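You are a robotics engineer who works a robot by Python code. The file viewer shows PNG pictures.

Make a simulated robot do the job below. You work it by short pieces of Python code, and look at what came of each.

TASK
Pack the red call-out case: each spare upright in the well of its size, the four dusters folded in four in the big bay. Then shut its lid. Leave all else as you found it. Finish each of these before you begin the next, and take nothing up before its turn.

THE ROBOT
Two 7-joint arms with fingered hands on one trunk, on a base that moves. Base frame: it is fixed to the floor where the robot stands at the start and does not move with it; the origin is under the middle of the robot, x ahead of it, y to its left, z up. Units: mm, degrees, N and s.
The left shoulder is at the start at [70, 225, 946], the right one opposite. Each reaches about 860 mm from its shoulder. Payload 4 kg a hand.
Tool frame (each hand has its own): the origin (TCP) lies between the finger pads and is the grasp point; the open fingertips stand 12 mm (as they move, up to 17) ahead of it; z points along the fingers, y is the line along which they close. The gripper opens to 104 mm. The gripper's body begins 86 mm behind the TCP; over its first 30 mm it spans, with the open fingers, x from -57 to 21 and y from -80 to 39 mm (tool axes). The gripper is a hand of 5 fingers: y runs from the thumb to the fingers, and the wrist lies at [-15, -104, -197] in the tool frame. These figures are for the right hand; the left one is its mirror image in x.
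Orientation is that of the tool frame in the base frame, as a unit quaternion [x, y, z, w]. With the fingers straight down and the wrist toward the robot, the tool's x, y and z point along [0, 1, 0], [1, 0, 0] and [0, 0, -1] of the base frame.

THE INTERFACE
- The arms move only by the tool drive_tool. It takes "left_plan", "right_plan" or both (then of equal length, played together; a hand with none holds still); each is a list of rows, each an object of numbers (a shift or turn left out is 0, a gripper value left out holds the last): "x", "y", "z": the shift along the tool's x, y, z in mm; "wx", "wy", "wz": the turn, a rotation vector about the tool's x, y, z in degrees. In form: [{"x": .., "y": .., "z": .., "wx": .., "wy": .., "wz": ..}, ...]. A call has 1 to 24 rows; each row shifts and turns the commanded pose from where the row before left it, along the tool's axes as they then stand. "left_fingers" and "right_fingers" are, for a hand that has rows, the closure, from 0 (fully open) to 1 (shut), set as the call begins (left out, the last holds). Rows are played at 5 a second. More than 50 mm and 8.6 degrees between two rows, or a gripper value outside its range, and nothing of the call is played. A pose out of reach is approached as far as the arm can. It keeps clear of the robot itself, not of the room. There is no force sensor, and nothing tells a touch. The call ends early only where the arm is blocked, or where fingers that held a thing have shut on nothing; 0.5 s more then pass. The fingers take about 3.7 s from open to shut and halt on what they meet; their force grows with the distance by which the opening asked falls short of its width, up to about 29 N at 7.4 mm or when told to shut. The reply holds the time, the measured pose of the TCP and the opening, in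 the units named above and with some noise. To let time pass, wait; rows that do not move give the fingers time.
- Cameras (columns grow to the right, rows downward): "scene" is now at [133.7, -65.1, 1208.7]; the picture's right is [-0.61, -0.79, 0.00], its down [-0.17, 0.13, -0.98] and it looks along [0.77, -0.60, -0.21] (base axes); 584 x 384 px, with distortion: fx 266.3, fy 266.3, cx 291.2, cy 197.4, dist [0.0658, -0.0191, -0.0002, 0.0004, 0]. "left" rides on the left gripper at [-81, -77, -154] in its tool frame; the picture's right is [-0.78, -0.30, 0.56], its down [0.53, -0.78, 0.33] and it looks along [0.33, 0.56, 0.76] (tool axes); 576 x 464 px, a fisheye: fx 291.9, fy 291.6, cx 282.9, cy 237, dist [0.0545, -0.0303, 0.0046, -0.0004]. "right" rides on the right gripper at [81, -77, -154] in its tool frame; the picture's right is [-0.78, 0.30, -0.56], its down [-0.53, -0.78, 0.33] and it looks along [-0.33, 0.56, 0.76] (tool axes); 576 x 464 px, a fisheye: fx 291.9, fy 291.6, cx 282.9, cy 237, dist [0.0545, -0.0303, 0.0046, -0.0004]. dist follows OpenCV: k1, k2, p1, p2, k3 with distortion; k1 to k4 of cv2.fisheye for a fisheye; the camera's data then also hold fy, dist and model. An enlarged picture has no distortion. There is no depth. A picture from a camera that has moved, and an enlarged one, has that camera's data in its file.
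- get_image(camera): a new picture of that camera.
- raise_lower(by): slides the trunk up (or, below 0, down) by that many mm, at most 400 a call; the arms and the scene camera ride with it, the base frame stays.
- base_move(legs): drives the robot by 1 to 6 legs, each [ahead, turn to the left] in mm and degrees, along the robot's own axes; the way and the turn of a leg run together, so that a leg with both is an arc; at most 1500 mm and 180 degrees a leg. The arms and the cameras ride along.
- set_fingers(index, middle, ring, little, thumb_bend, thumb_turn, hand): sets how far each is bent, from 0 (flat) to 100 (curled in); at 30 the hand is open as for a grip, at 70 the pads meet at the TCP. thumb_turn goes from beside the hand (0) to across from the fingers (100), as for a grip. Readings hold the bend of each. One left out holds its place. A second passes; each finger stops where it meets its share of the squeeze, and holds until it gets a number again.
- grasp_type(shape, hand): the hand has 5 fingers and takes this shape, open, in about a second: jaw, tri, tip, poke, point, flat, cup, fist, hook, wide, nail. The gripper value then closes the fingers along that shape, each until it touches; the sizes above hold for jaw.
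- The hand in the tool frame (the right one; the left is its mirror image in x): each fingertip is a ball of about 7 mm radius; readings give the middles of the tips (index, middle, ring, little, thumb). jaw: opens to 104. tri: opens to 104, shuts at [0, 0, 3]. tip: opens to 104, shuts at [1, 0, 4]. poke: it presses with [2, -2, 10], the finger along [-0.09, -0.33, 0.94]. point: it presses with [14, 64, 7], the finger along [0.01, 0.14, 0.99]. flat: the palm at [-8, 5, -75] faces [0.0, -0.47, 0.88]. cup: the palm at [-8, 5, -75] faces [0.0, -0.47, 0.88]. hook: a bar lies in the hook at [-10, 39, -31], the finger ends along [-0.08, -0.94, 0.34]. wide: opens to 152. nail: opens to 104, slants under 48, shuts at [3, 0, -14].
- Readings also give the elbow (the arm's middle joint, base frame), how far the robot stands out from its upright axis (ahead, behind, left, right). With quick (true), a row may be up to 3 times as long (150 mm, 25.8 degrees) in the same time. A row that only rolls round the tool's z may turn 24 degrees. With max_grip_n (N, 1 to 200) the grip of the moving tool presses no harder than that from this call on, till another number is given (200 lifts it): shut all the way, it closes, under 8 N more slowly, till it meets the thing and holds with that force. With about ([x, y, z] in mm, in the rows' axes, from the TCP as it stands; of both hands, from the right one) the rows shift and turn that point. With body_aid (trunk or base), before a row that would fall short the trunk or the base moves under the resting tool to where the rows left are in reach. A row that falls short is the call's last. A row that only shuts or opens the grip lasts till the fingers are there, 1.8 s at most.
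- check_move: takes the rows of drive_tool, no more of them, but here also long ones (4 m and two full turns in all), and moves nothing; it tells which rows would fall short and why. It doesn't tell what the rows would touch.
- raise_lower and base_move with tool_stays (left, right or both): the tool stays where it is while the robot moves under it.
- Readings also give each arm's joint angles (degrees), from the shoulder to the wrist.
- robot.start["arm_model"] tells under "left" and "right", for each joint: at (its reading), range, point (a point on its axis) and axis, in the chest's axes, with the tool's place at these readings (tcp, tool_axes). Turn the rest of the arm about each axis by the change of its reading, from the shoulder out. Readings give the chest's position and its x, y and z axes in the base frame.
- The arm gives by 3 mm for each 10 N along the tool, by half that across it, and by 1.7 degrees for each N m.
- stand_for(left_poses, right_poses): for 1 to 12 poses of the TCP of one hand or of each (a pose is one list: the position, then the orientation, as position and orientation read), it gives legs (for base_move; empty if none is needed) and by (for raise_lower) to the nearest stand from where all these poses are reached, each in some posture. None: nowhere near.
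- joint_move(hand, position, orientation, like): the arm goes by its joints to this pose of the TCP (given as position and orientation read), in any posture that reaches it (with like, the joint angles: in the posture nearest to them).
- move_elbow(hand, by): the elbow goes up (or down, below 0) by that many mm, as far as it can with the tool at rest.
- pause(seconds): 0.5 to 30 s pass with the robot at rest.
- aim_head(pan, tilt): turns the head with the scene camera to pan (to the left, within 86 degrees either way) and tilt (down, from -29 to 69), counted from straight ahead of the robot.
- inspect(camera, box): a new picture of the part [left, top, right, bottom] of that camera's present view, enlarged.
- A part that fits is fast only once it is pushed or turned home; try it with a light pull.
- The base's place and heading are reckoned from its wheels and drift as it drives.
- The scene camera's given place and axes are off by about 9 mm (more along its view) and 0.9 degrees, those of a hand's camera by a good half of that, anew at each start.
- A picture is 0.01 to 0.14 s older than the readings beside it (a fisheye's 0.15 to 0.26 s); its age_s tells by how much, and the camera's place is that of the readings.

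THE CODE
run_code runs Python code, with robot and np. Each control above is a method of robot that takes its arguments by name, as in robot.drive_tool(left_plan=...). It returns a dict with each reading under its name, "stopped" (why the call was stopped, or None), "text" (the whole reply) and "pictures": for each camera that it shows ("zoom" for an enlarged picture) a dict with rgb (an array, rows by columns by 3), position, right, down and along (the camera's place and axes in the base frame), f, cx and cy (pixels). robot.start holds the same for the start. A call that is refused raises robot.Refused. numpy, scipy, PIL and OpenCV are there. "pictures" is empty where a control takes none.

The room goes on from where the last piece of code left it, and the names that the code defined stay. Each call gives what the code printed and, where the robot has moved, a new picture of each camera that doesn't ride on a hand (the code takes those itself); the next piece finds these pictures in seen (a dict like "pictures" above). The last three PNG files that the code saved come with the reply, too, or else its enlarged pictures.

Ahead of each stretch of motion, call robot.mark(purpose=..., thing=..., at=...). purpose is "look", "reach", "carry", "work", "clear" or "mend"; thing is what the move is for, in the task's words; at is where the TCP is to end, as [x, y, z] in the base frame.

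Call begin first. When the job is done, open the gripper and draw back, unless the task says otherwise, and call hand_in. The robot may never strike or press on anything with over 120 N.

Request:
begin()

```text
The code runs in /workdir/runs/start0.
t: 0.0
left_position: [610.5, 19.8, 1117.2]
left_orientation: [0.707, 0.707, 0.0, 0.0]
left_grip_width: 103.7
left_shape: jaw
left_bend: [30.0, 30.0, 30.0, 30.0, 30.0, 97.0]
left_fingertips: [[-6.4, 57.8, 3.2], [11.5, 58.6, 3.4], [27.2, 60.2, 0.1], [43.2, 57.0, -18.8], [0.6, -58.8, 1.7]]
left_joint angles: [124.7, 4.1, -76.6, 47.9, 79.3, -98.2, 42.8]
left_elbow: [339.0, 229.0, 1138.0]
right_position: [366.3, -446.0, 1173.4]
right_orientation: [0.707, 0.707, 0.001, -0.001]
right_grip_width: 103.7
right_shape: jaw
right_bend: [30.0, 30.0, 30.0, 30.0, 30.0, 97.0]
right_fingertips: [[6.4, 58.2, 2.1], [-10.2, 59.0, 3.9], [-28.1, 58.7, 0.3], [-42.7, 57.4, -19.1], [0.1, -58.6, 1.7]]
right_joint angles: [9.8, 124.5, 35.2, 78.2, 119.3, -98.6, 8.9]
right_elbow: [53.0, -490.0, 1143.0]
trunk travel left (down, up): [-441.0, 499.0]
robot x, y, heading: [2.7, -0.4, -0.1]
stands out: [690.0, 270.0, 310.0, 560.0]
chest position: [0.1, -0.2, 946.4]
chest axes: [[1.0, 0.0, -0.0001], [0.0, 1.0, 0.0002], [0.0001, -0.0002, 1.0]]
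head pan, tilt: [-37.8, 12.4]
at 0 s; pictures: scene
```

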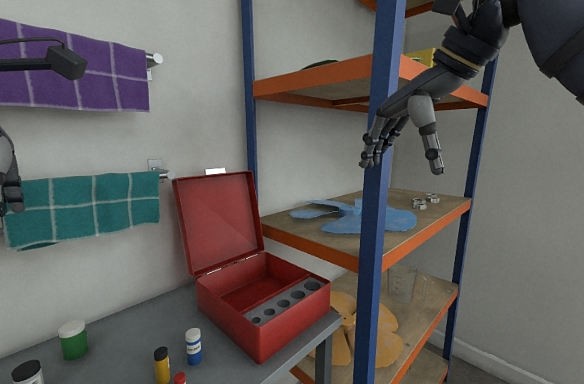

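```python
import json
print(robot.start.keys())
print(robot.start['arm_model'])
print({k:v for k,v in robot.start['pictures']['scene'].items() if k!='rgb'})
from PIL import Image
def save(p,name):
    Image.fromarray(np.asarray(p['rgb']).astype(np.uint8)).save(name)
for c in ['left','right']:
    r=robot.get_image(camera=c)
    print({k:v for k,v in r['pictures'][c].items() if k!='rgb'})
    save(r['pictures'][c],c+'.png')
```

```text
dict_keys(['stopped', 'text', 't', 'left_position', 'left_orientation', 'left_grip_width', 'left_shape', 'left_bend', 'left_fingertips', 'left_joint angles', 'left_elbow', 'right_position', 'right_orientation', 'right_grip_width', 'right_shape', 'right_bend', 'right_fingertips', 'right_joint angles', 'right_elbow', 'trunk travel left (down, up)', 'robot x, y, heading', 'stands out', 'chest position', 'chest axes', 'head pan, tilt', 'pictures', 'arm_model'])
{'left': {'at': [124.67, 4.09, -76.61, 47.9, 79.28, -98.18, 42.77], 'range': [[-66.0, 170.0], [-23.0, 147.0], [-147.0, 147.0], [2.0, 144.0], [-164.0, 164.0], [-115.0, 115.0], [-172.0, 172.0]], 'point': [[69.9, 155.2, 0.1], [69.9, 225.2, 0.0], [151.1, 232.2, 56.2], [339.0, 229.3, 191.9], [401.3, 176.8, 251.9], [505.5, 35.1, 368.1], [538.7, 35.1, 324.2]], 'axis': [[0.0, -1.0, 0.0002], [-0.569, 0.0001, 0.8223], [-0.8202, -0.0715, -0.5675], [0.5671, -0.2311, -0.7905], [-0.4945, 0.672, -0.5512], [-0.5416, -0.7342, -0.4093], [-0.6025, -0.0004, 0.7981]], 'slides': [False, False, False, False, False, False, False], 'tcp': [610.1, 20.2, 171.0], 'tool_axes': [[-0.0005, 1.0, 0.0001], [1.0, 0.0005, 0.0009], [0.0009, 0.0001, -1.0]]}, 'right': {'at': [9.83, 124.48, 35.17, 78.24, 119.29, -98.62, 8.87], 'range': [[-66.0, 170.0], [-23.0, 147.0], [-147.0, 147.0], [2.0, 144.0], [-164.0, 164.0], [-115.0, 115.0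], [-172.0, 172.0]], 'point': [[69.9, -154.8, 0.1], [69.9, -224.8, 0.1], [60.3, -306.4, 55.4], [52.4, -490.3, 196.4], [116.0, -492.7, 275.1], [261.3, -460.8, 424.4], [294.4, -460.8, 380.5]], 'axis': [[0.0, -1.0, 0.0002], [-0.9853, 0.0, -0.1708], [-0.0967, -0.8242, 0.558], [-0.6827, 0.4629, 0.5654], [0.6894, 0.1514, 0.7084], [0.1227, -0.9882, 0.0919], [0.6025, 0.0006, -0.7981]], 'slides': [False, False, False, False, False, False, False], 'tcp': [365.9, -445.6, 227.3], 'tool_axes': [[0.0004, 1.0, 0.0011], [1.0, -0.0004, 0.0008], [0.0008, 0.0011, -1.0]]}}
{'position': array([ 133.7,  -65.1, 1208.7]), 'right': array([-0.6133, -0.7898,  0.    ]), 'down': array([-0.1698,  0.1319, -0.9766]), 'along': array([ 0.7714, -0.599 , -0.215 ]), 'f': 266.3, 'cx': 291.2, 'cy': 197.4, 'fy': 266.3, 'dist': array([ 0.0658, -0.0191, -0.0002,  0.0004,  0.    ]), 'model': 'radial', 'age_s': 0.019}
{'position': array([ 532.7,  -61.2, 1270.3]), 'right': array([-0.2963, -0.7752, -0.5578]), 'down': array([-0.7761,  0.5359, -0.3324]), 'along': array([ 0.5567,  0.3344, -0.7604]), 'f': 291.9, 'cx': 282.9, 'cy': 237.0, 'fy': 291.6, 'dist': array([ 0.0545, -0.0303,  0.0046, -0.0004]), 'model': 'fisheye', 'age_s': 0.213}
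{'position': array([ 289.7, -365.5, 1327.1]), 'right': array([ 0.2942, -0.7778,  0.5554]), 'down': array([-0.7775, -0.5328, -0.3342]), 'along': array([ 0.5558, -0.3335, -0.7614]), 'f': 291.9, 'cx': 282.9, 'cy': 237.0, 'fy': 291.6, 'dist': array([ 0.0545, -0.0303,  0.0046, -0.0004]), 'model': 'fisheye', 'age_s': 0.236}
at 0 s; pictures: left.png, right.png
```

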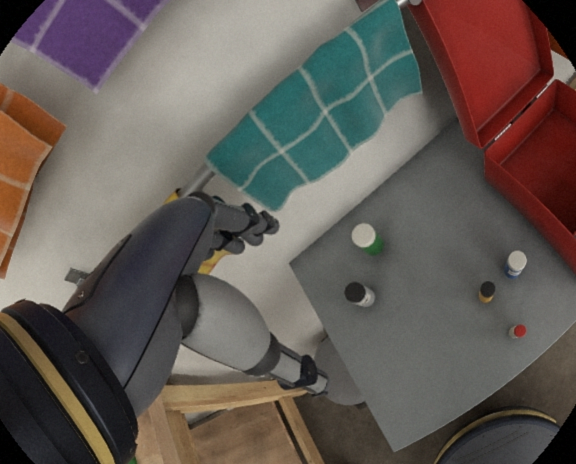

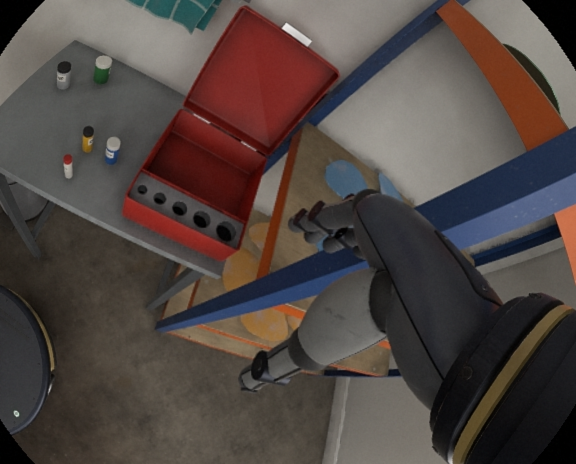

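```python
import cv2, pickle
PICS={}
def keep(name,p):
    PICS[name]=p; save(p,name+'.png'); return p
keep('s0',robot.start['pictures']['scene'])
keep('l0',robot.get_image(camera='left')['pictures']['left'])
keep('r0',robot.get_image(camera='right')['pictures']['right'])
robot.mark(purpose='look',thing='dusters and spares',at=[610,20,1117])
r=robot.aim_head(pan=10,tilt=15)
print(r['text'])
keep('s1',robot.get_image(camera='scene')['pictures']['scene'])
```

```text
t: 1.6
left_position: [610.5, 19.8, 1117.2]
left_orientation: [0.707, 0.707, 0.0, 0.0]
left_grip_width: 103.7
left_shape: jaw
left_bend: [30.0, 30.0, 30.0, 30.0, 30.0, 97.0]
left_fingertips: [[-6.4, 57.8, 3.2], [11.5, 58.6, 3.4], [27.2, 60.2, 0.1], [43.2, 57.0, -18.8], [0.6, -58.8, 1.7]]
left_joint angles: [124.7, 4.1, -76.6, 47.9, 79.3, -98.2, 42.8]
left_elbow: [339.0, 229.0, 1138.0]
right_position: [366.3, -446.1, 1173.4]
right_orientation: [0.707, 0.707, 0.001, -0.001]
right_grip_width: 103.7
right_shape: jaw
right_bend: [30.0, 30.0, 30.0, 30.0, 30.0, 97.0]
right_fingertips: [[6.4, 58.2, 2.1], [-10.2, 59.0, 3.9], [-28.1, 58.7, 0.3], [-42.7, 57.4, -19.1], [0.1, -58.6, 1.7]]
right_joint angles: [9.8, 124.5, 35.2, 78.2, 119.3, -98.6, 8.9]
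right_elbow: [53.0, -491.0, 1143.0]
trunk travel left (down, up): [-441.0, 499.0]
robot x, y, heading: [2.7, -0.4, -0.1]
stands out: [690.0, 270.0, 310.0, 560.0]
chest position: [0.1, -0.2, 946.4]
chest axes: [[1.0, 0.0, -0.0001], [0.0, 1.0, 0.0002], [0.0001, -0.0002, 1.0]]
head pan, tilt: [10.1, 15.0]
at 2 s; pictures: scene, l0.png, r0.png, s1.png
```

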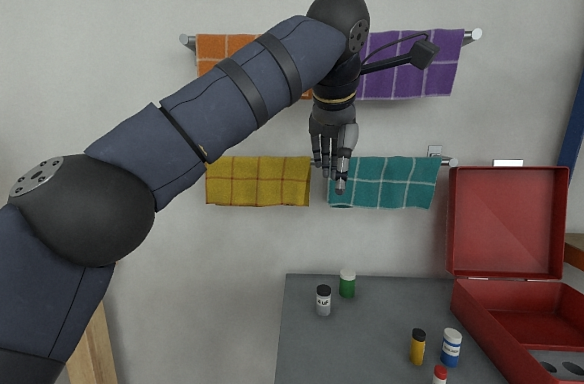

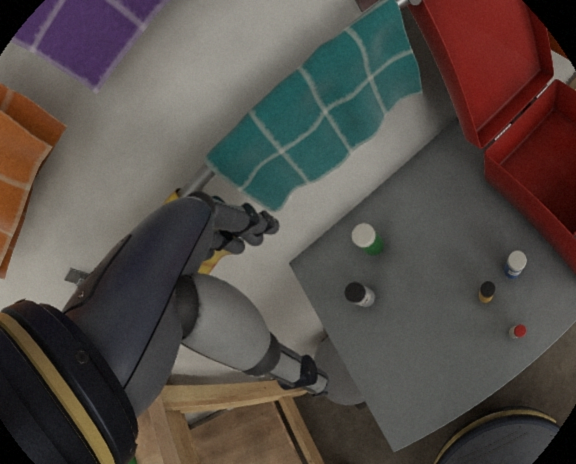

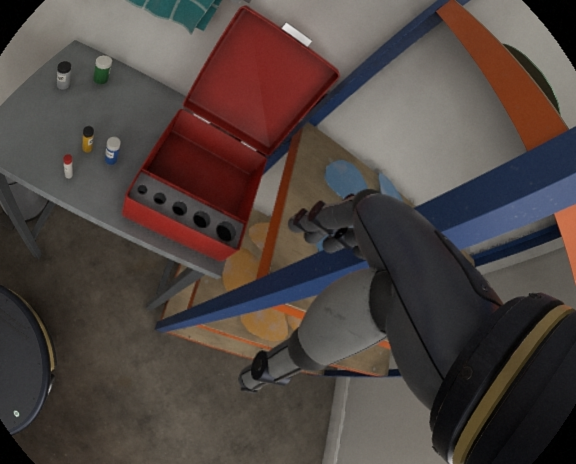

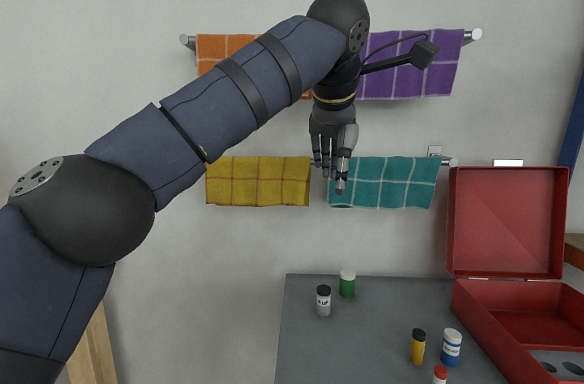

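```python
def zoom(cam,box,name):
    r=robot.inspect(camera=cam,box=box)
    p=r['pictures']['zoom']; keep(name,p); return p
p=zoom('scene',[170,10,490,220],'z1')
print({k:v for k,v in p.items() if k!='rgb'}, p['rgb'].shape)
p=zoom('scene',[300,250,500,384],'z2')
p=zoom('right',[110,90,290,270],'z3')
```

```text
{'position': array([ 154.3,   18.3, 1203.9]), 'right': array([ 1.746e-01, -9.846e-01, -2.000e-04]), 'down': array([-0.2546, -0.045 , -0.966 ]), 'along': array([ 0.9512,  0.1687, -0.2585]), 'f': 497.4, 'cx': 223.5, 'cy': 341.6, 'age_s': 0.043} (385, 584, 3)
at 2 s; pictures: z1.png, z2.png, z3.png
```

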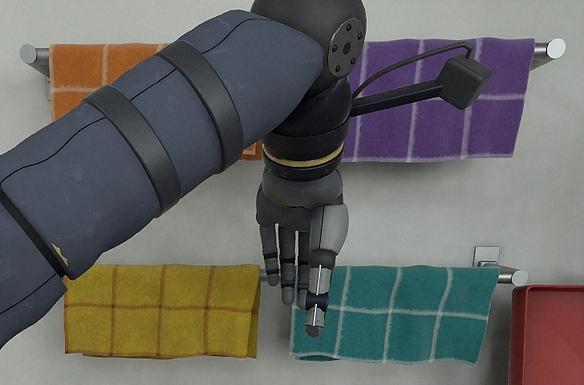

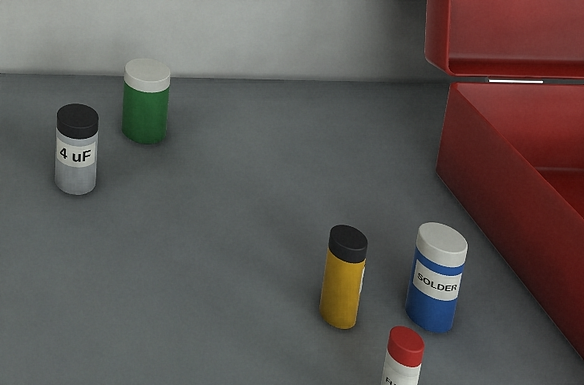

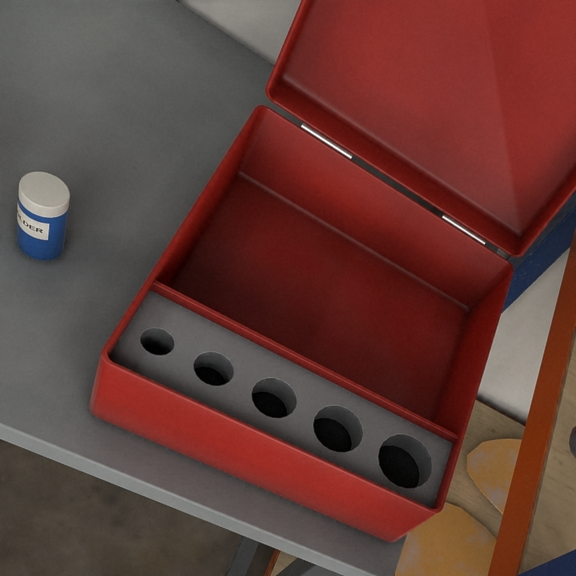

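```python
robot.mark(purpose='look',thing='spares and case',at=[610,20,1117])
r=robot.aim_head(pan=-12,tilt=42)
keep('s2',robot.get_image(camera='scene')['pictures']['scene'])
print({k:v for k,v in PICS['s2'].items() if k!='rgb'})
```

```text
{'position': array([ 141.3,  -19.6, 1156.3]), 'right': array([-2.078e-01, -9.782e-01, -2.000e-04]), 'down': array([-0.6537,  0.139 , -0.7439]), 'along': array([ 0.7277, -0.1545, -0.6683]), 'f': 266.3, 'cx': 291.2, 'cy': 197.4, 'fy': 266.3, 'dist': array([ 0.0658, -0.0191, -0.0002,  0.0004,  0.    ]), 'model': 'radial', 'age_s': 0.051}
at 3 s; pictures: scene, s2.png
```

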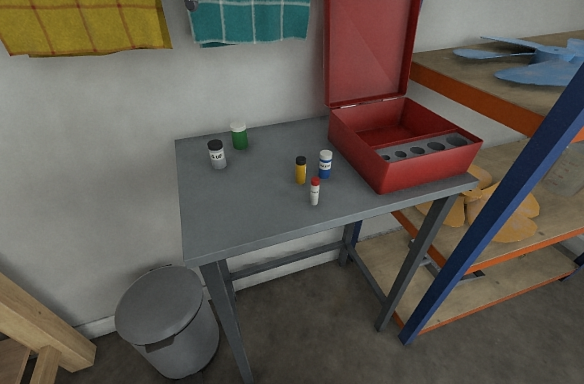

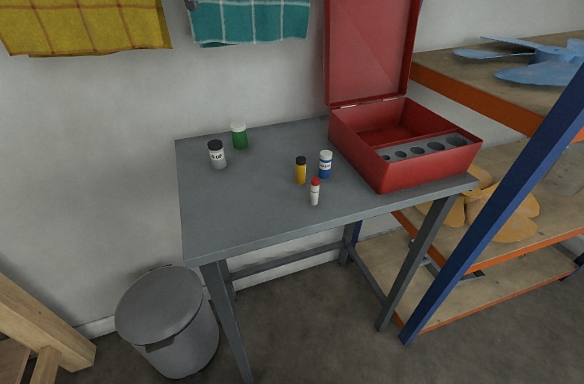

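```python
from scipy.spatial.transform import Rotation as Rot
from scipy.optimize import least_squares
def axes(p): 
    R=np.array([p['right'],p['down'],p['along']],float).T
    u,s,vt=np.linalg.svd(R); return u@vt
def ray(p,u,v):
    f=p['f'];fy=p.get('fy',f)
    K=np.array([[f,0,p['cx']],[0,fy,p['cy']],[0,0,1.]])
    m=p.get('model')
    pt=np.array([[[u,v]]],float)
    if m=='fisheye':
        x,y=cv2.fisheye.undistortPoints(pt,K,np.array(p['dist'],float))[0,0]
    elif m=='radial':
        x,y=cv2.undistortPoints(pt,K,np.array(p['dist'],float))[0,0]
    else:
        x,y=(u-p['cx'])/f,(v-p['cy'])/fy
    d=axes(p)@np.array([x,y,1.]); return np.array(p['position'],float),d/np.linalg.norm(d)
def proj(p,P):
    P=np.atleast_2d(np.array(P,float))
    c=(P-np.array(p['position']))@axes(p)
    f=p['f'];fy=p.get('fy',f); m=p.get('model')
    if m=='fisheye':
        r=np.hypot(c[:,0],c[:,1]); th=np.arctan2(r,c[:,2]); k=p['dist']
        td=th*(1+k[0]*th**2+k[1]*th**4+k[2]*th**6+k[3]*th**8)
        x=c[:,0]/np.maximum(r,1e-9)*td; y=c[:,1]/np.maximum(r,1e-9)*td
    else:
        x=c[:,0]/c[:,2]; y=c[:,1]/c[:,2]
        if m=='radial':
            k=p['dist']; r2=x*x+y*y; g=1+k[0]*r2+k[1]*r2**2+k[4]*r2**3
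            x,y=x*g+2*k[2]*x*y+k[3]*(r2+2*x*x), y*g+k[2]*(r2+2*y*y)+2*k[3]*x*y
    return np.c_[f*x+p['cx'],fy*y+p['cy']]
def tri(obs):
    A=np.zeros((3,3));b=np.zeros(3);rs=[]
    for n,u,v in obs:
        o,d=ray(PICS[n] if isinstance(n,str) else n,u,v); M=np.eye(3)-np.outer(d,d);A+=M;b+=M@o;rs.append((o,M))
    P=np.linalg.solve(A,b)
    return P.round(1),[round(float(np.linalg.norm(M@(P-o))),1) for o,M in rs]
def onz(n,u,v,z):
    o,d=ray(PICS[n] if isinstance(n,str) else n,u,v); return o+d*(z-o[2])/d[2]
def onx(n,u,v,x):
    o,d=ray(PICS[n] if isinstance(n,str) else n,u,v); return o+d*(x-o[0])/d[0]
np.set_printoptions(suppress=True,precision=2,linewidth=160)
zoom('scene',[190,110,350,215],'sa')
zoom('left',[335,205,545,355],'la')
zoom('right',[35,45,155,190],'ra')
```

```text
at 3 s; pictures: sa.png, la.png, ra.png
```

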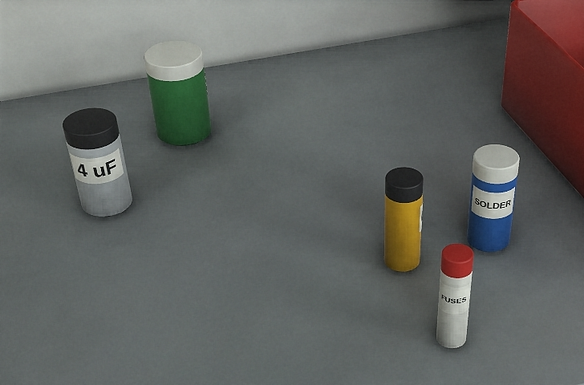

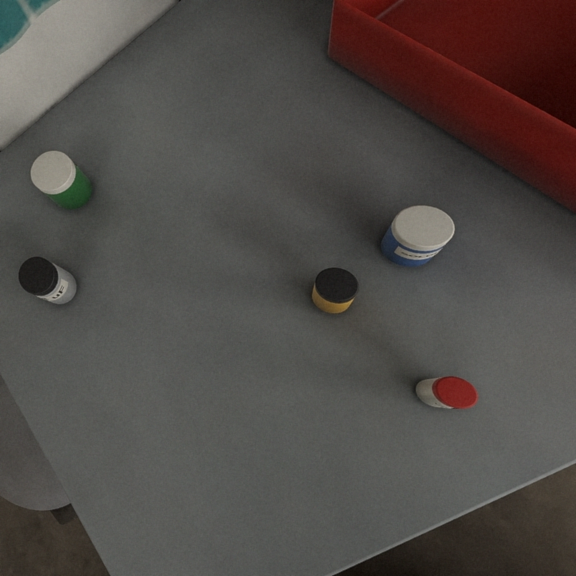

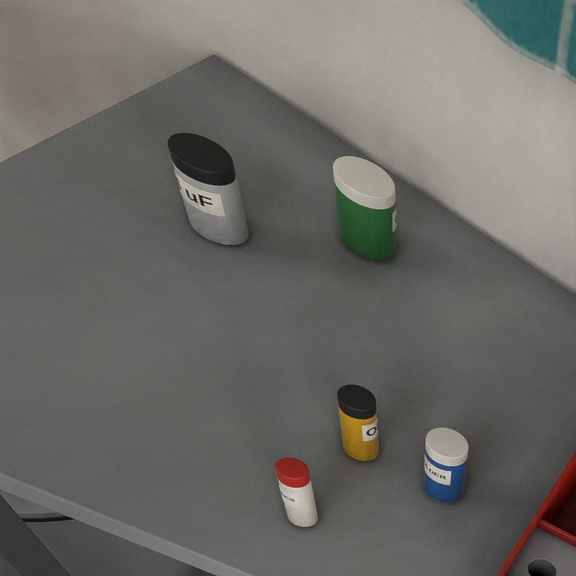

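```python
T={'green':[('sa',174,54),('la',52,171),('ra',364,177)],
'cap':[('sa',90.5,122),('la',37,275),('ra',201,154)],
'yel':[('sa',404,178),('la',336,283),('ra',356.5,397)],
'sold':[('sa',496,156),('la',423,226),('ra',446.5,443)],
'fuse':[('sa',457,253),('la',456,392),('ra',292,469)]}
for k,o in T.items():
    print(k,tri(o),tri(o[:2]),tri(o[1:]),tri([o[0],o[2]]))
zoom('scene',[320,85,490,200],'sb')
zoom('right',[115,160,255,265],'rb')
zoom('left',[440,60,576,290],'lb')
```

```text
green (array([750.9, -14.8, 857.5]), [3.6, 4.5, 3.1]) (array([748.2, -14.4, 857.9]), [3.7, 3.7]) (array([752.7, -12.3, 856.2]), [3.3, 3.3]) (array([752.4, -16.8, 857.3]), [2.4, 2.4])
cap (array([676.3,  38.9, 856.4]), [3.4, 4.1, 2.7]) (array([674.2,  39.1, 856.7]), [3.5, 3.5]) (array([677.3,  41.1, 855.9]), [3.0, 3.0]) (array([678. ,  37.2, 855.7]), [2.1, 2.1])
yel (array([ 581.5, -129.2,  854.7]), [3.7, 4.4, 3.1]) (array([ 579.6, -128.7,  854.6]), [3.7, 3.7]) (array([ 582.7, -127.1,  854. ]), [3.2, 3.2]) (array([ 582.4, -131.5,  855.2]), [2.5, 2.5])
sold (array([ 590.5, -185.1,  855.2]), [3.4, 4.5, 2.9]) (array([ 588.4, -184.2,  855.5]), [3.6, 3.6]) (array([ 591.8, -183.2,  853.4]), [3.2, 3.2]) (array([ 591.1, -187.4,  856.2]), [2.1, 2.1])
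fuse (array([ 510.6, -139.7,  854.5]), [3.4, 4.8, 3.2]) (array([ 508.3, -138.7,  855.2]), [3.7, 3.7]) (array([ 511.6, -137.7,  853. ]), [3.6, 3.6]) (array([ 512. , -142.2,  854.5]), [2.0, 2.0])
at 3 s; pictures: sb.png, rb.png, lb.png
```

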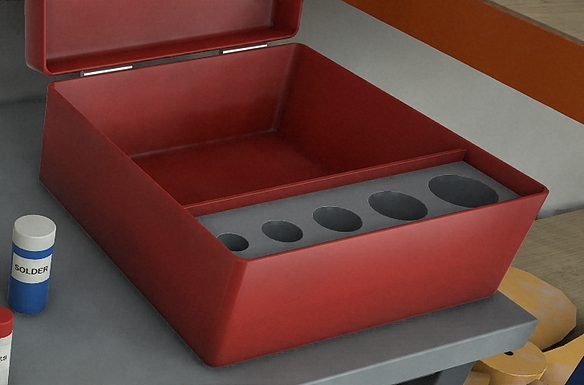

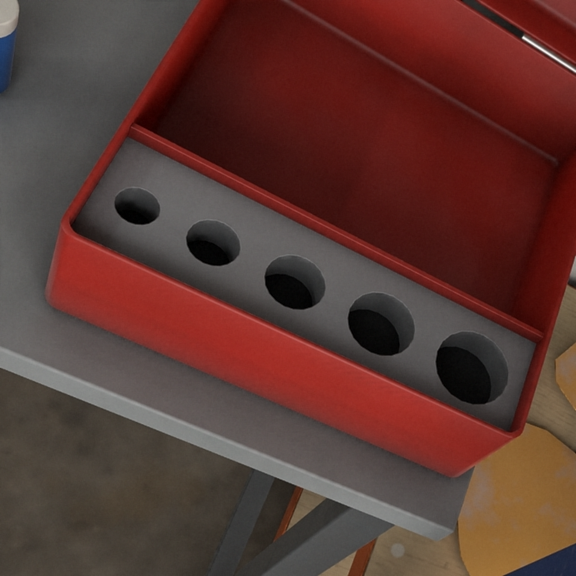

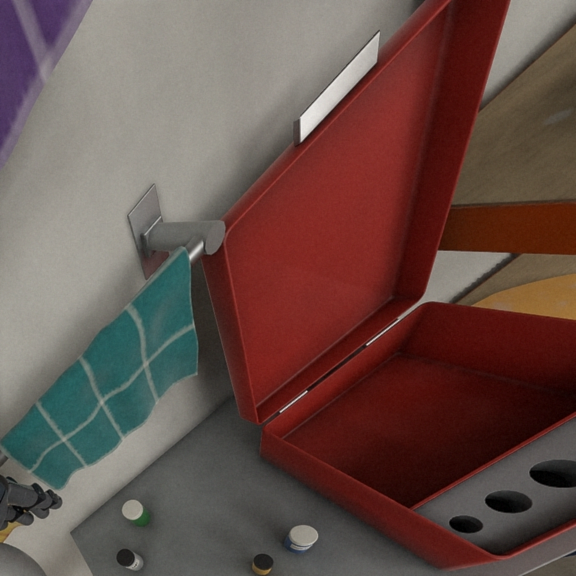

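```python
W={'w1':[('sb',231,243),('rb',137,205.5),('lb',466,524)],
'w2':[('sb',282,231),('rb',213,243),('lb',508,501)],
'w3':[('sb',337,219),('rb',295,282)],
'w4':[('sb',398,205.5),('rb',381,324)],
'w5':[('sb',463,191),('rb',472,367.5)],
'FLtop':[('sb',246,263),('rb',64,227),('lb',492,559)],
'FRtop':[('sb',548,192),('rb',521,435)],
'FLbot':[('sb',214,366),('rb',48,301)],
'FRbot':[('sb',494,294),('rb',456,477)],
'BLtop':[('sb',48,83),('z3',261,105),('lb',263,425)],
'BRtop':[('sb',298,43),('z3',514,263),('lb',424,302)],
'tabFR':[('sb',537,319),('rb',449,527)],
'tabBL':[('s2',175,139.5),('ra',215,55),('l0',289.5,263)],
'tabFL':[('s2',185,261),('l0',394,451)],
}
for k,o in W.items():
    print(k,tri(o))
```

```text
w1 (array([ 538. , -288.2,  863. ]), [2.8, 3.8, 3.7])
w2 (array([ 542.6, -322.8,  863.3]), [2.9, 3.4, 3.5])
w3 (array([ 549.2, -363.7,  863.9]), [2.7, 2.7])
w4 (array([ 554.4, -407.9,  864.6]), [2.8, 2.8])
w5 (array([ 561.4, -458. ,  864.7]), [2.9, 2.9])
FLtop (array([ 505. , -274.3,  872.7]), [6.0, 4.4, 6.3])
FRtop (array([ 537.7, -494.7,  873.4]), [3.5, 3.5])
FLbot (array([ 505.2, -277.4,  799.5]), [3.0, 3.0])
FRbot (array([ 535.1, -491.9,  798.1]), [3.2, 3.2])
BLtop (array([ 743.2, -242.8,  875.3]), [2.7, 1.5, 1.5])
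BRtop (array([ 772.6, -458.4,  875.7]), [3.7, 3.7, 3.1])
tabFR (array([ 506.8, -501.2,  797.8]), [3.7, 3.7])
tabBL (array([816. , 149.5, 799.8]), [3.0, 2.8, 3.5])
tabFL (array([423.9,  97.9, 793.9]), [4.1, 4.1])
at 3 s; pictures: none, as the robot has not moved
```

```python
from scipy.ndimage import map_coordinates, gaussian_filter
def fitcirc(n,u,v,z,r0,srch=6,iters=3,angs=None,draw=None):
    p=PICS[n]; im=gaussian_filter(np.asarray(p['rgb']).astype(float),(0.8,0.8,0))
    c=onz(p,u,v,z)[:2]; r=r0
    A=np.radians(np.arange(0,360,6)) if angs is None else np.radians(angs)
    for it in range(iters):
        pts=[];uv=[]
        for a in A:
            e=np.array([np.cos(a),np.sin(a)])
            q=proj(p,[np.r_[c+r*e,z],np.r_[c+(r+1)*e,z]]); d=q[1]-q[0]; d/=np.linalg.norm(d)
            s=np.arange(-srch,srch+.01,.25) if it==0 else np.arange(-2.5,2.51,.25)
            xy=q[0]+s[:,None]*d
            val=np.stack([map_coordinates(im[:,:,k],[xy[:,1],xy[:,0]],order=1) for k in range(3)],1)
            g=np.linalg.norm(np.gradient(val,axis=0),axis=1); i=np.argmax(g)
            if g[i]<0.6: continue
            pts.append(onz(p,*xy[i],z)[:2]);uv.append(xy[i])
        pts=np.array(pts)
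        res=least_squares(lambda x:np.linalg.norm(pts-x[:2],axis=1)-x[2],np.r_[c,r],loss='cauchy',f_scale=0.3)
        c=res.x[:2];r=res.x[2]
    return c,r,proj(p,np.r_[c,z])[0],np.median(abs(res.fun))
for k,r0 in zip(['w1','w2','w3','w4','w5'],[12,14,16,18,20]):
    for n,u,v in W[k]:
        c,r,uv,e=fitcirc(n,u,v,864,r0); print(k,n,c,round(2*r,1),uv,round(e,2))
for k,r0 in zip(['fuse','yel','sold','cap','green'],[9,12,15,16,19]):
    for n,u,v in T[k]:
        c,r,uv,e=fitcirc(n,u,v,855.5,r0,srch=4); print(k,n,c,round(2*r,1),uv,round(e,2))
```

```text
w1 sb [ 535.76 -290.7 ] 18.1 [232.37 241.81] 0.17
w1 rb [ 541.63 -288.79] 18.3 [137.07 205.85] 0.09
w1 lb [ 536.65 -283.72] 18.2 [465.29 523.78] 0.14
w2 sb [ 540.47 -324.67] 23.3 [281.84 230.79] 0.12
w2 rb [ 546.35 -323.05] 23.2 [213.13 242.54] 0.1
w2 lb [ 541.3  -318.12] 23.2 [507.43 501.24] 0.14
w3 sb [ 545.85 -363.87] 28.3 [337.   218.56] 0.13
w3 rb [ 551.76 -362.26] 28.1 [294.9  281.96] 0.12
w4 sb [ 551.91 -408.44] 33.7 [397.36 205.24] 0.14
w4 rb [ 557.91 -406.64] 33.6 [381.34 323.58] 0.12
w5 sb [ 558.89 -458.85] 40.0 [462.61 190.71] 0.18
w5 rb [ 564.91 -456.94] 39.9 [472.21 367.29] 0.13
fuse sa [ 508.09 -142.55] 16.0 [457.34 252.98] 0.16
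fuse la [ 509.48 -134.24] 16.6 [453.64 391.61] 0.16
fuse ra [ 514.19 -140.01] 15.0 [291.29 467.17] 0.22
yel sa [ 578.94 -132.1 ] 20.9 [403.62 177.38] 0.24
yel la [ 579.1  -124.16] 21.5 [335.88 284.8 ] 0.23
yel ra [ 584.3  -129.65] 20.9 [356.37 397.31] 0.18
sold sa [ 589.45 -188.35] 25.0 [496.09 155.59] 0.26
sold la [ 588.15 -179.46] 27.9 [422.28 228.01] 0.36
sold ra [ 594.64 -185.25] 24.9 [447.11 441.86] 0.23
cap sa [675.6  36.7] 31.9 [ 89.02 121.3 ] 0.26
cap la [675.19  43.22] 32.3 [ 36.68 274.98] 0.42
cap ra [681.29  41.13] 31.1 [200.31 152.1 ] 0.21
green sa [753.16 -16.91] 36.3 [172.09  53.04] 0.37
green la [748.93 -10.47] 40.5 [ 52.57 171.95] 0.74
green ra [758.11 -12.36] 37.1 [364.53 176.08] 0.3
at 3 s; pictures: none, as the robot has not moved
```

```python
zoom('right',[175,185,255,265],'rc')
zoom('right',[230,180,400,400],'rd')
zoom('left',[180,170,350,420],'lc')
```

```text
at 3 s; pictures: rc.png, rd.png, lc.png
```

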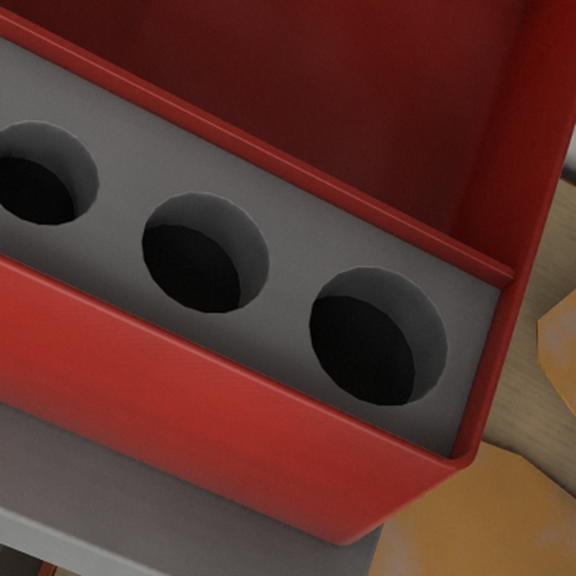

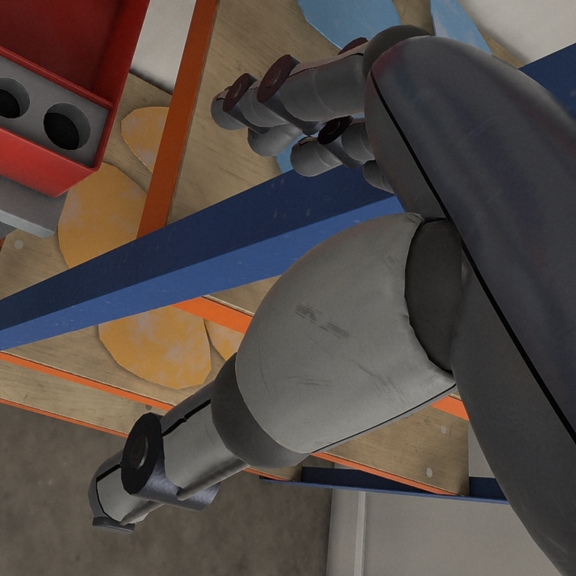

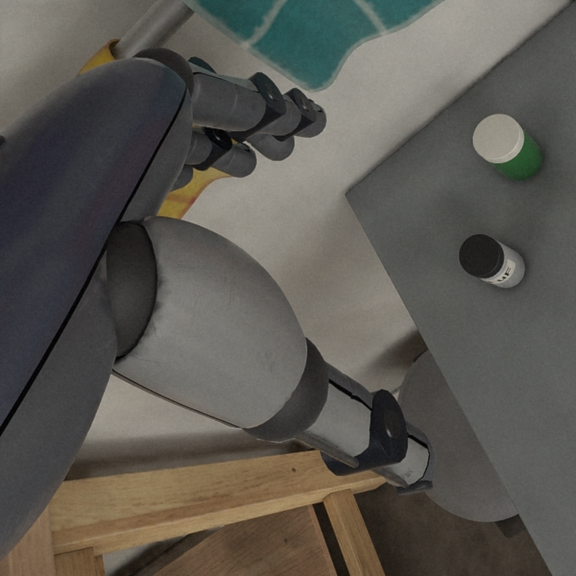

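```python
c,r,uv,e=fitcirc('rc',378,335,864,20); print(c,r)
for z in [850,845,840,835,830,825]:
    print(z,[round(np.linalg.norm(onz('rc',u,v,z)[:2]-c),1) for u,v in [(330,296),(360,303),(390,326),(410,360),(414,388)]])
c,r,uv,e=fitcirc('rc',205,252,864,16.8); print(c,r)
for z in [850,845,840,835,830,825]:
    print(z,[round(np.linalg.norm(onz('rc',u,v,z)[:2]-c),1) for u,v in [(160,225),(195,231),(222,252),(238,283)]])
# post foot, rails
print('post foot',onz('s2',402,344,0),onz('r0',157,328,0), tri([('s2',402,344),('r0',157,328)]))
print('rail low right end',tri([('z1',519,277),('lb',212,236),('s0',164,178)]))
print('rail up right end',tri([('z1',556,47),('s0',157,59)]))
print('teal corner', tri([('z1',478,364),('l0',422,91),('s0',159,223),('s2',306,38)]))
print('purple corner', tri([('z1',513,157),('s0',149,111)]))
print('lid corners', tri([('s0',173,180),('s1',450,167),('r0',245,7)]),tri([('s0',251,172),('s1',569,168),('r0',340,76)]))
zoom('right',[200,0,350,150],'re')
zoom('scene',[0,0,330,70],'sc')
zoom('left',[195,0,435,220],'ld')
```

```text
[ 564.86 -457.19] 20.020490967657214
850 [np.float64(18.0), np.float64(15.3), np.float64(13.6), np.float64(15.4), np.float64(18.2)]
845 [np.float64(19.3), np.float64(17.8), np.float64(16.7), np.float64(17.8), np.float64(19.6)]
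840 [np.float64(21.0), np.float64(20.5), np.float64(19.9), np.float64(20.5), np.float64(21.4)]
835 [np.float64(23.0), np.float64(23.3), np.float64(23.1), np.float64(23.3), np.float64(23.4)]
830 [np.float64(25.2), np.float64(26.2), np.float64(26.3), np.float64(26.1), np.float64(25.7)]
825 [np.float64(27.6), np.float64(29.1), np.float64(29.5), np.float64(29.1), np.float64(28.1)]
[ 557.9  -406.84] 16.88288045639862
850 [np.float64(14.8), np.float64(12.6), np.float64(11.8), np.float64(13.6)]
845 [np.float64(16.2), np.float64(15.3), np.float64(14.7), np.float64(15.5)]
840 [np.float64(18.0), np.float64(18.1), np.float64(17.7), np.float64(17.6)]
835 [np.float64(20.1), np.float64(20.9), np.float64(20.6), np.float64(19.9)]
830 [np.float64(22.3), np.float64(23.8), np.float64(23.5), np.float64(22.4)]
825 [np.float64(24.7), np.float64(26.6), np.float64(26.5), np.float64(25.0)]
post foot [ 458.26 -535.57    0.  ] [ 468.67 -539.72    0.  ] (array([ 468.1, -544.2,  -22.7]), [3.9, 3.9])
rail low right end (array([ 784.6, -213.6, 1124.7]), [6.0, 2.1, 6.4])
rail up right end (array([ 787.1, -222. , 1366.3]), [0.3, 0.3])
teal corner (array([ 772.9, -183.5, 1022.1]), [0.9, 5.9, 2.8, 2.3])
purple corner (array([ 783.9, -194.4, 1260.7]), [2.0, 2.0])
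lid corners (array([ 824. , -233.5, 1108.8]), [2.8, 3.7, 2.0]) (array([ 826.1, -452.1, 1113. ]), [0.6, 0.7, 1.2])
at 3 s; pictures: re.png, sc.png, ld.png
```

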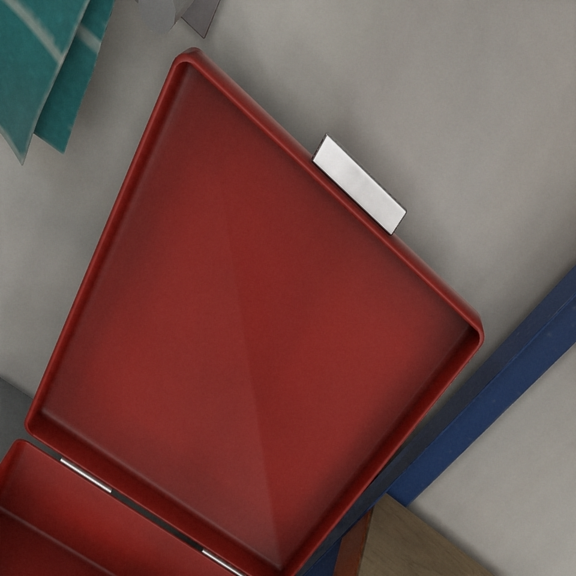

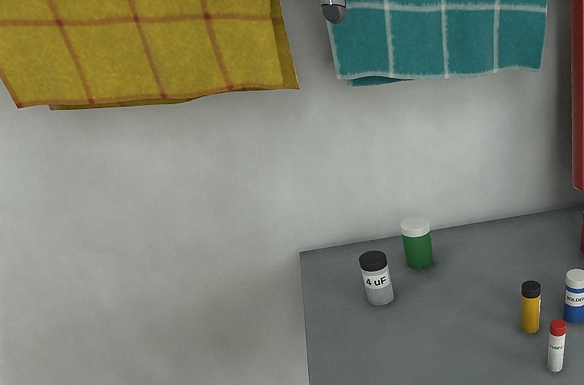

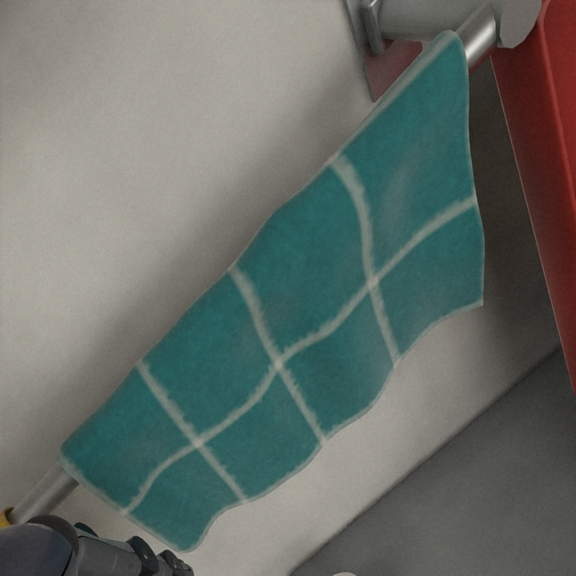

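```python
AM=robot.start['arm_model']
ST=dict(robot.start)
def upd(r):
    for k,v in r.items():
        if k not in('pictures','text'): ST[k]=v
    return r
def pose(h): return np.array(ST[h+'_position'],float),Rot.from_quat(ST[h+'_orientation'])
def fk(h,q):
    m=AM[h]; R=np.eye(3);t=np.zeros(3);pts=[]
    for i in range(7):
        p=np.array(m['point'][i]);a=np.array(m['axis'][i]);a=a/np.linalg.norm(a)
        pts.append(R@p+t)
        Ri=Rot.from_rotvec(a*np.radians(q[i]-m['at'][i])).as_matrix()
        t=t+R@(p-Ri@p);R=R@Ri
    return R@np.array(m['tcp'])+t,R@np.array(m['tool_axes']).T,np.array(pts)
def ik(h,P,Rm,q0=None,chest=None,w=0.02):
    cp=np.array(ST['chest position']) if chest is None else np.array(chest[0]); cR=np.array(ST['chest axes']).T if chest is None else chest[1]
    Pc=cR.T@(np.array(P)-cp);Rc=cR.T@Rm.as_matrix()
    q0=np.array(ST[h+'_joint angles'] if q0 is None else q0,float); rg=np.array(AM[h]['range'])
    def f(q):
        p,R,_=fk(h,q); return np.r_[p-Pc,np.degrees(Rot.from_matrix(R@Rc.T).as_rotvec())*3,w*(q-q0)]
    s=least_squares(f,np.clip(q0,rg[:,0]+1,rg[:,1]-1),bounds=(rg[:,0],rg[:,1]))
    pts=fk(h,s.x)[2]@cR.T+cp
    return s.x,np.linalg.norm(s.fun[:6]),pts[3],pts[5]
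DOWN=Rot.from_matrix(np.array([[0,1,0],[1,0,0],[0,0,-1.]]).T)
def ori(yaw=0,pitch=0,roll=0):
    # yaw about base z; pitch>0: fingers swing forward; roll>0: fingers swing to the left
    return Rot.from_euler('z',yaw,degrees=True)*Rot.from_euler('x',roll,degrees=True)*Rot.from_euler('y',-pitch,degrees=True)*DOWN
def rows_from(poses,start):
    p,R=start;rows=[]
    for P,Q in poses:
        d=R.inv().apply(np.array(P)-p);w=np.degrees((R.inv()*Q).as_rotvec())
        rows.append(dict(x=float(d[0]),y=float(d[1]),z=float(d[2]),wx=float(w[0]),wy=float(w[1]),wz=float(w[2])));p,R=np.array(P,float),Q
    return rows
for nm,P,yaw in [('fuse',[511,-140,850],0),('green',[751,-15,850],15),('cap',[676,39,850],15),('w1',[538,-288,895],-10),('w5',[562,-458,895],-20)]:
    print(nm,ik('right',P,ori(yaw)))
    r=robot.check_move(right_plan=rows_from([(P,ori(yaw))],pose('right'))); print(r['text'])
```

```text
fuse (array([-37.32, 145.8 ,  46.49, 119.31,  84.62, -53.75,  81.82]), np.float64(0.030649501399711503), array([ 251.35, -398.53, 1161.69]), array([ 406.56, -155.02, 1047.19]))
every row is in reach
right fingertips at the last pose, as now bent (base frame): [[569.0, -134.0, 847.0], [570.0, -151.0, 846.0], [570.0, -168.0, 850.0], [568.0, -183.0, 869.0], [452.0, -140.0, 848.0]]
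green (array([-66.  , 147.  ,  65.26,  87.32,  76.46, -30.63,  54.15]), np.float64(108.63633873061521), array([ 335.28, -389.53, 1055.45]), array([ 553.72, -173.14, 1011.24]))
right hand would fall short: row 1 (row 1: joint 1, 2 at its end (1 is at the shoulder); short by 189.0 mm and 4.0 degrees; another posture of the arm reaches the last pose; with body_aid the robot looks for a place from which the rows are in reach)
right fingertips at the last pose, as now bent (base frame): [[806.0, 5.0, 847.0], [811.0, -11.0, 846.0], [815.0, -27.0, 850.0], [817.0, -42.0, 869.0], [694.0, -31.0, 848.0]]
cap (array([-66.  , 147.  ,  69.36,  97.37,  71.36, -36.03,  64.41]), np.float64(103.47347849175588), array([ 335.02, -389.07, 1056.77]), array([ 508.49, -134.89, 1014.37]))
right hand would fall short: row 1 (row 1: joint 1, 2 at its end (1 is at the shoulder); short by 185.0 mm and 4.0 degrees; another posture of the arm reaches the last pose; with body_aid the robot looks for a place from which the rows are in reach)
right fingertips at the last pose, as now bent (base frame): [[731.0, 59.0, 847.0], [736.0, 43.0, 846.0], [740.0, 27.0, 850.0], [742.0, 12.0, 869.0], [619.0, 23.0, 848.0]]
w1 (array([-26.04, 131.54,  34.15, 111.11,  92.06, -56.82,  62.08]), np.float64(0.022186503211761594), array([ 184.56, -464.6 , 1143.41]), array([ 432.53, -284.66, 1092.2 ]))
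every row is in reach
right fingertips at the last pose, as now bent (base frame): [[596.0, -293.0, 892.0], [594.0, -309.0, 891.0], [591.0, -326.0, 895.0], [587.0, -341.0, 914.0], [480.0, -278.0, 893.0]]
w5 (array([-23.48, 120.36,  25.46,  94.01,  92.83, -58.19,  43.83]), np.float64(0.016122394163975647), array([ 155.93, -505.42, 1099.13]), array([ 458.72, -436.4 , 1092.2 ]))
every row is in reach
right fingertips at the last pose, as now bent (base frame): [[619.0, -473.0, 892.0], [614.0, -489.0, 891.0], [608.0, -505.0, 895.0], [601.0, -518.0, 914.0], [507.0, -438.0, 893.0]]
at 3 s; pictures: scene
```

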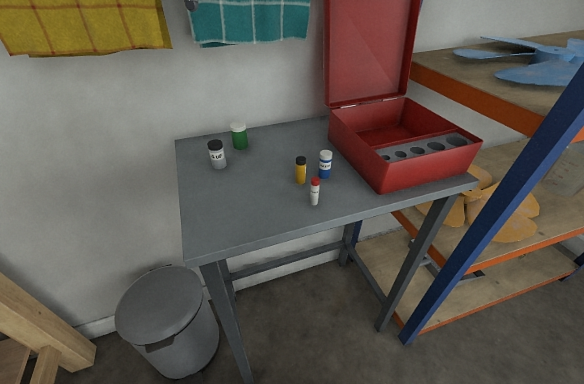

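```python
def chestat(x=0,y=0,hd=0,z=946.4): return (np.array([x,y,z]),Rot.from_euler('z',hd,degrees=True).as_matrix())
qn={'right':[50,30,-20,70,60,-40,0],'left':[50,30,-20,70,60,-40,0]}
for z in [946,1046,1146]:
  print('z',z)
  for nm,P,yaw in [('fuse',[511,-140,850],10),('green',[751,-15,850],15),('cap',[676,39,850],20),('w1',[538,-288,895],-5),('w5',[562,-458,895],-20)]:
    q,e,el,wr=ik('right',P,ori(yaw),q0=[70,40,-40,70,80,-50,20],chest=chestat(z=z))
    print(nm,q.round(),round(e,1),el.round(),wr.round())
```

```text
z 946
fuse [ 79.  43. -57. 119.  62. -97.  55.] 0.0 [ 321. -437.  910.] [ 411. -173. 1047.]
green [ 92.   1. -65.  39.  59. -72.  21.] 0.0 [ 400. -215.  964.] [ 654.  -57. 1047.]
cap [ 89.   6. -67.  64.  57. -79.  34.] 0.0 [ 400. -241.  947.] [ 583.  -11. 1047.]
w1 [ 81.  57. -50. 111.  66. -99.  47.] 0.0 [ 261. -494.  927.] [ 433. -294. 1092.]
w5 [ 77.  67. -46.  94.  62. -93.  36.] 0.0 [ 210. -524.  929.] [ 459. -436. 1092.]
z 1046
fuse [ 64.  44. -59. 122.  48. -90.  55.] 0.0 [ 297. -444.  946.] [ 411. -173. 1047.]
green [ 82.   4. -67.  44.  54. -65.  24.] 0.0 [ 398. -228. 1006.] [ 654.  -57. 1047.]
cap [ 78.   8. -69.  67.  50. -72.  36.] 0.0 [ 394. -250.  986.] [ 583.  -11. 1047.]
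w1 [ 65.  61. -51. 116.  57. -88.  51.] 0.0 [ 233. -506.  985.] [ 433. -294. 1092.]
w5 [ 63.  72. -48.  99.  60. -79.  42.] 0.0 [ 177. -535. 1005.] [ 459. -436. 1092.]
z 1146
fuse [ 49.  44. -60. 119.  34. -80.  54.] 0.0 [ 265. -441.  989.] [ 411. -173. 1047.]
green [ 73.   2. -69.  40.  49. -55.  24.] 0.0 [ 389. -218. 1058.] [ 654.  -57. 1047.]
cap [ 69.   7. -71.  64.  42. -64.  36.] 0.0 [ 379. -245. 1031.] [ 583.  -11. 1047.]
w1 [ 51.  61. -53. 116.  46. -77.  54.] 0.0 [ 211. -507. 1047.] [ 433. -294. 1092.]
w5 [ 51.  73. -51.  99.  53. -65.  48.] 0.0 [ 164. -536. 1085.] [ 459. -436. 1092.]
at 3 s; pictures: none, as the robot has not moved
```

```python
from scipy.spatial.transform import Slerp
from scipy.interpolate import CubicSpline, PchipInterpolator
def path(start,wps,vmax=42,wmax=7.5,n=None,blend=25,ease=True):
    """polyline with rounded corners, eased; returns list of (P,R)"""
    Ps=[np.array(start[0],float)]+[np.array(w[0],float) for w in wps]; Rs=[start[1]]+[w[1] for w in wps]
    L=[max(np.linalg.norm(Ps[i+1]-Ps[i])/vmax,np.degrees((Rs[i].inv()*Rs[i+1]).magnitude())/wmax,1e-3) for i in range(len(wps))]
    S=np.r_[0,np.cumsum(L)]; tot=S[-1]
    sl=Slerp(S,Rot.concatenate(Rs)); Pa=np.array(Ps)
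    lin=lambda s:np.stack([np.interp(s,S,Pa[:,k]) for k in range(3)],-1)
    if n is None: n=int(np.ceil(tot+(1.2 if ease else 0)-1e-6))
    n=max(n,1)
    wv=np.ones(n)
    if ease and n>=3: wv[0]=.55;wv[-1]=.4
    if ease and n>=6: wv[-2]=.85
    s=np.cumsum(wv)/wv.sum()*tot
    out=[]
    for x in s:
        x=min(x,tot); h=min(blend/vmax,x,tot-x)
        P=lin(np.linspace(x-h,x+h,9)).mean(0)
        out.append((P,sl(x)))
    return out
def show(r,hs=('left','right')):
    if r.get('stopped'): print('STOPPED:',r['stopped'])
    for h in hs:
        print(h,r[h+'_position'],'w',r[h+'_grip_width'],'q',r[h+'_joint angles'],'el',r[h+'_elbow'])
def play(L=None,R=None,lf=None,rf=None,quiet=False,**kw):
    n=max(len(L or []),len(R or []))
    plans={}
    for h,X in(('left',L),('right',R)):
        if X:
            X=list(X)+[X[-1]]*(n-len(X)); plans[h]=rows_from(X,pose(h))
    for i in range(0,n,24):
        a=dict(kw)
        for h in plans: a[h+'_plan']=plans[h][i:i+24]
        if i==0:
            if lf is not None:a['left_fingers']=float(lf)
            if rf is not None:a['right_fingers']=float(rf)
        r=upd(robot.drive_tool(**a))
        if r.get('stopped'): print(r['text'][:400]);break
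    if not quiet: show(r,list(plans))
    return r
def go(h,wps,f=None,vmax=42,wmax=7.5,n=None,blend=25,ease=True,**kw):
    X=path(pose(h),wps,vmax,wmax,n,blend,ease)
    return play(L=X,lf=f,**kw) if h=='left' else play(R=X,rf=f,**kw)
def go2(wl,wr,lf=None,rf=None,vmax=42,wmax=7.5,n=None,blend=25,**kw):
    if n is None: n=max(len(path(pose('left'),wl,vmax,wmax)),len(path(pose('right'),wr,vmax,wmax)))
    return play(L=path(pose('left'),wl,vmax,wmax,n,blend),R=path(pose('right'),wr,vmax,wmax,n,blend),lf=lf,rf=rf,**kw)
def grip(h,f,**kw):
    r=upd(robot.drive_tool(**{h+'_plan':[{'x':0}],h+'_fingers':float(f)},**kw)); show(r,[h]); print(r[h+'_fingertips']); return r
def pic(cam,name):
    r=robot.get_image(camera=cam); upd(r); return keep(name,r['pictures'][cam])
upd(robot.get_image(camera='scene'))
ch=chestat(z=1126)
q1,e,el,wr=ik('right',[505,-150,990],ori(5),q0=[55,45,-55,110,40,-80,50],chest=ch);print(q1,e,el)
qa=np.array(ST['right_joint angles'])
for t in np.linspace(0,1,8):
    p,R,pts=fk('right',qa+(q1-qa)*t); print((p+ch[0]).round(),(pts[3]+ch[0]).round(),(pts[5]+ch[0]).round(),R[:,2])
print(robot.check_move(left_plan=rows_from([([450,330,1000],ori(-15))],pose('left')))['text'])
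```

```text
[  67.46   41.5   -50.87  122.83   52.64 -101.68   57.34] 0.004856188424813525 [ 312.49 -431.96 1039.1 ]
[ 366. -446. 1354.] [  52. -490. 1323.] [ 261. -461. 1551.] [ 0.  0. -1.]
[ 366. -510. 1266.] [  46. -526. 1260.] [ 274. -526. 1470.] [-0.07  0.11 -0.99]
[ 381. -529. 1172.] [  58. -548. 1193.] [ 306. -552. 1381.] [-0.14  0.19 -0.97]
[ 411. -506. 1087.] [  90. -555. 1132.] [ 350. -535. 1300.] [-0.2   0.23 -0.95]
[ 449. -446. 1024.] [ 137. -545. 1082.] [ 396. -476. 1239.] [-0.24  0.22 -0.95]
[ 484. -359.  988.] [ 195. -521. 1048.] [ 428. -386. 1203.] [-0.23  0.15 -0.96]
[ 505. -257.  979.] [ 256. -482. 1034.] [ 432. -279. 1189.] [-0.15  0.07 -0.99]
[ 505. -150.  990.] [ 312. -432. 1039.] [ 402. -174. 1187.] [ 0.  0. -1.]
every row is in reach
left fingertips at the last pose, as now bent (base frame): [[504.0, 309.0, 997.0], [510.0, 326.0, 996.0], [515.0, 342.0, 1000.0], [516.0, 357.0, 1019.0], [393.0, 345.0, 998.0]]
at 3 s; pictures: scene
```

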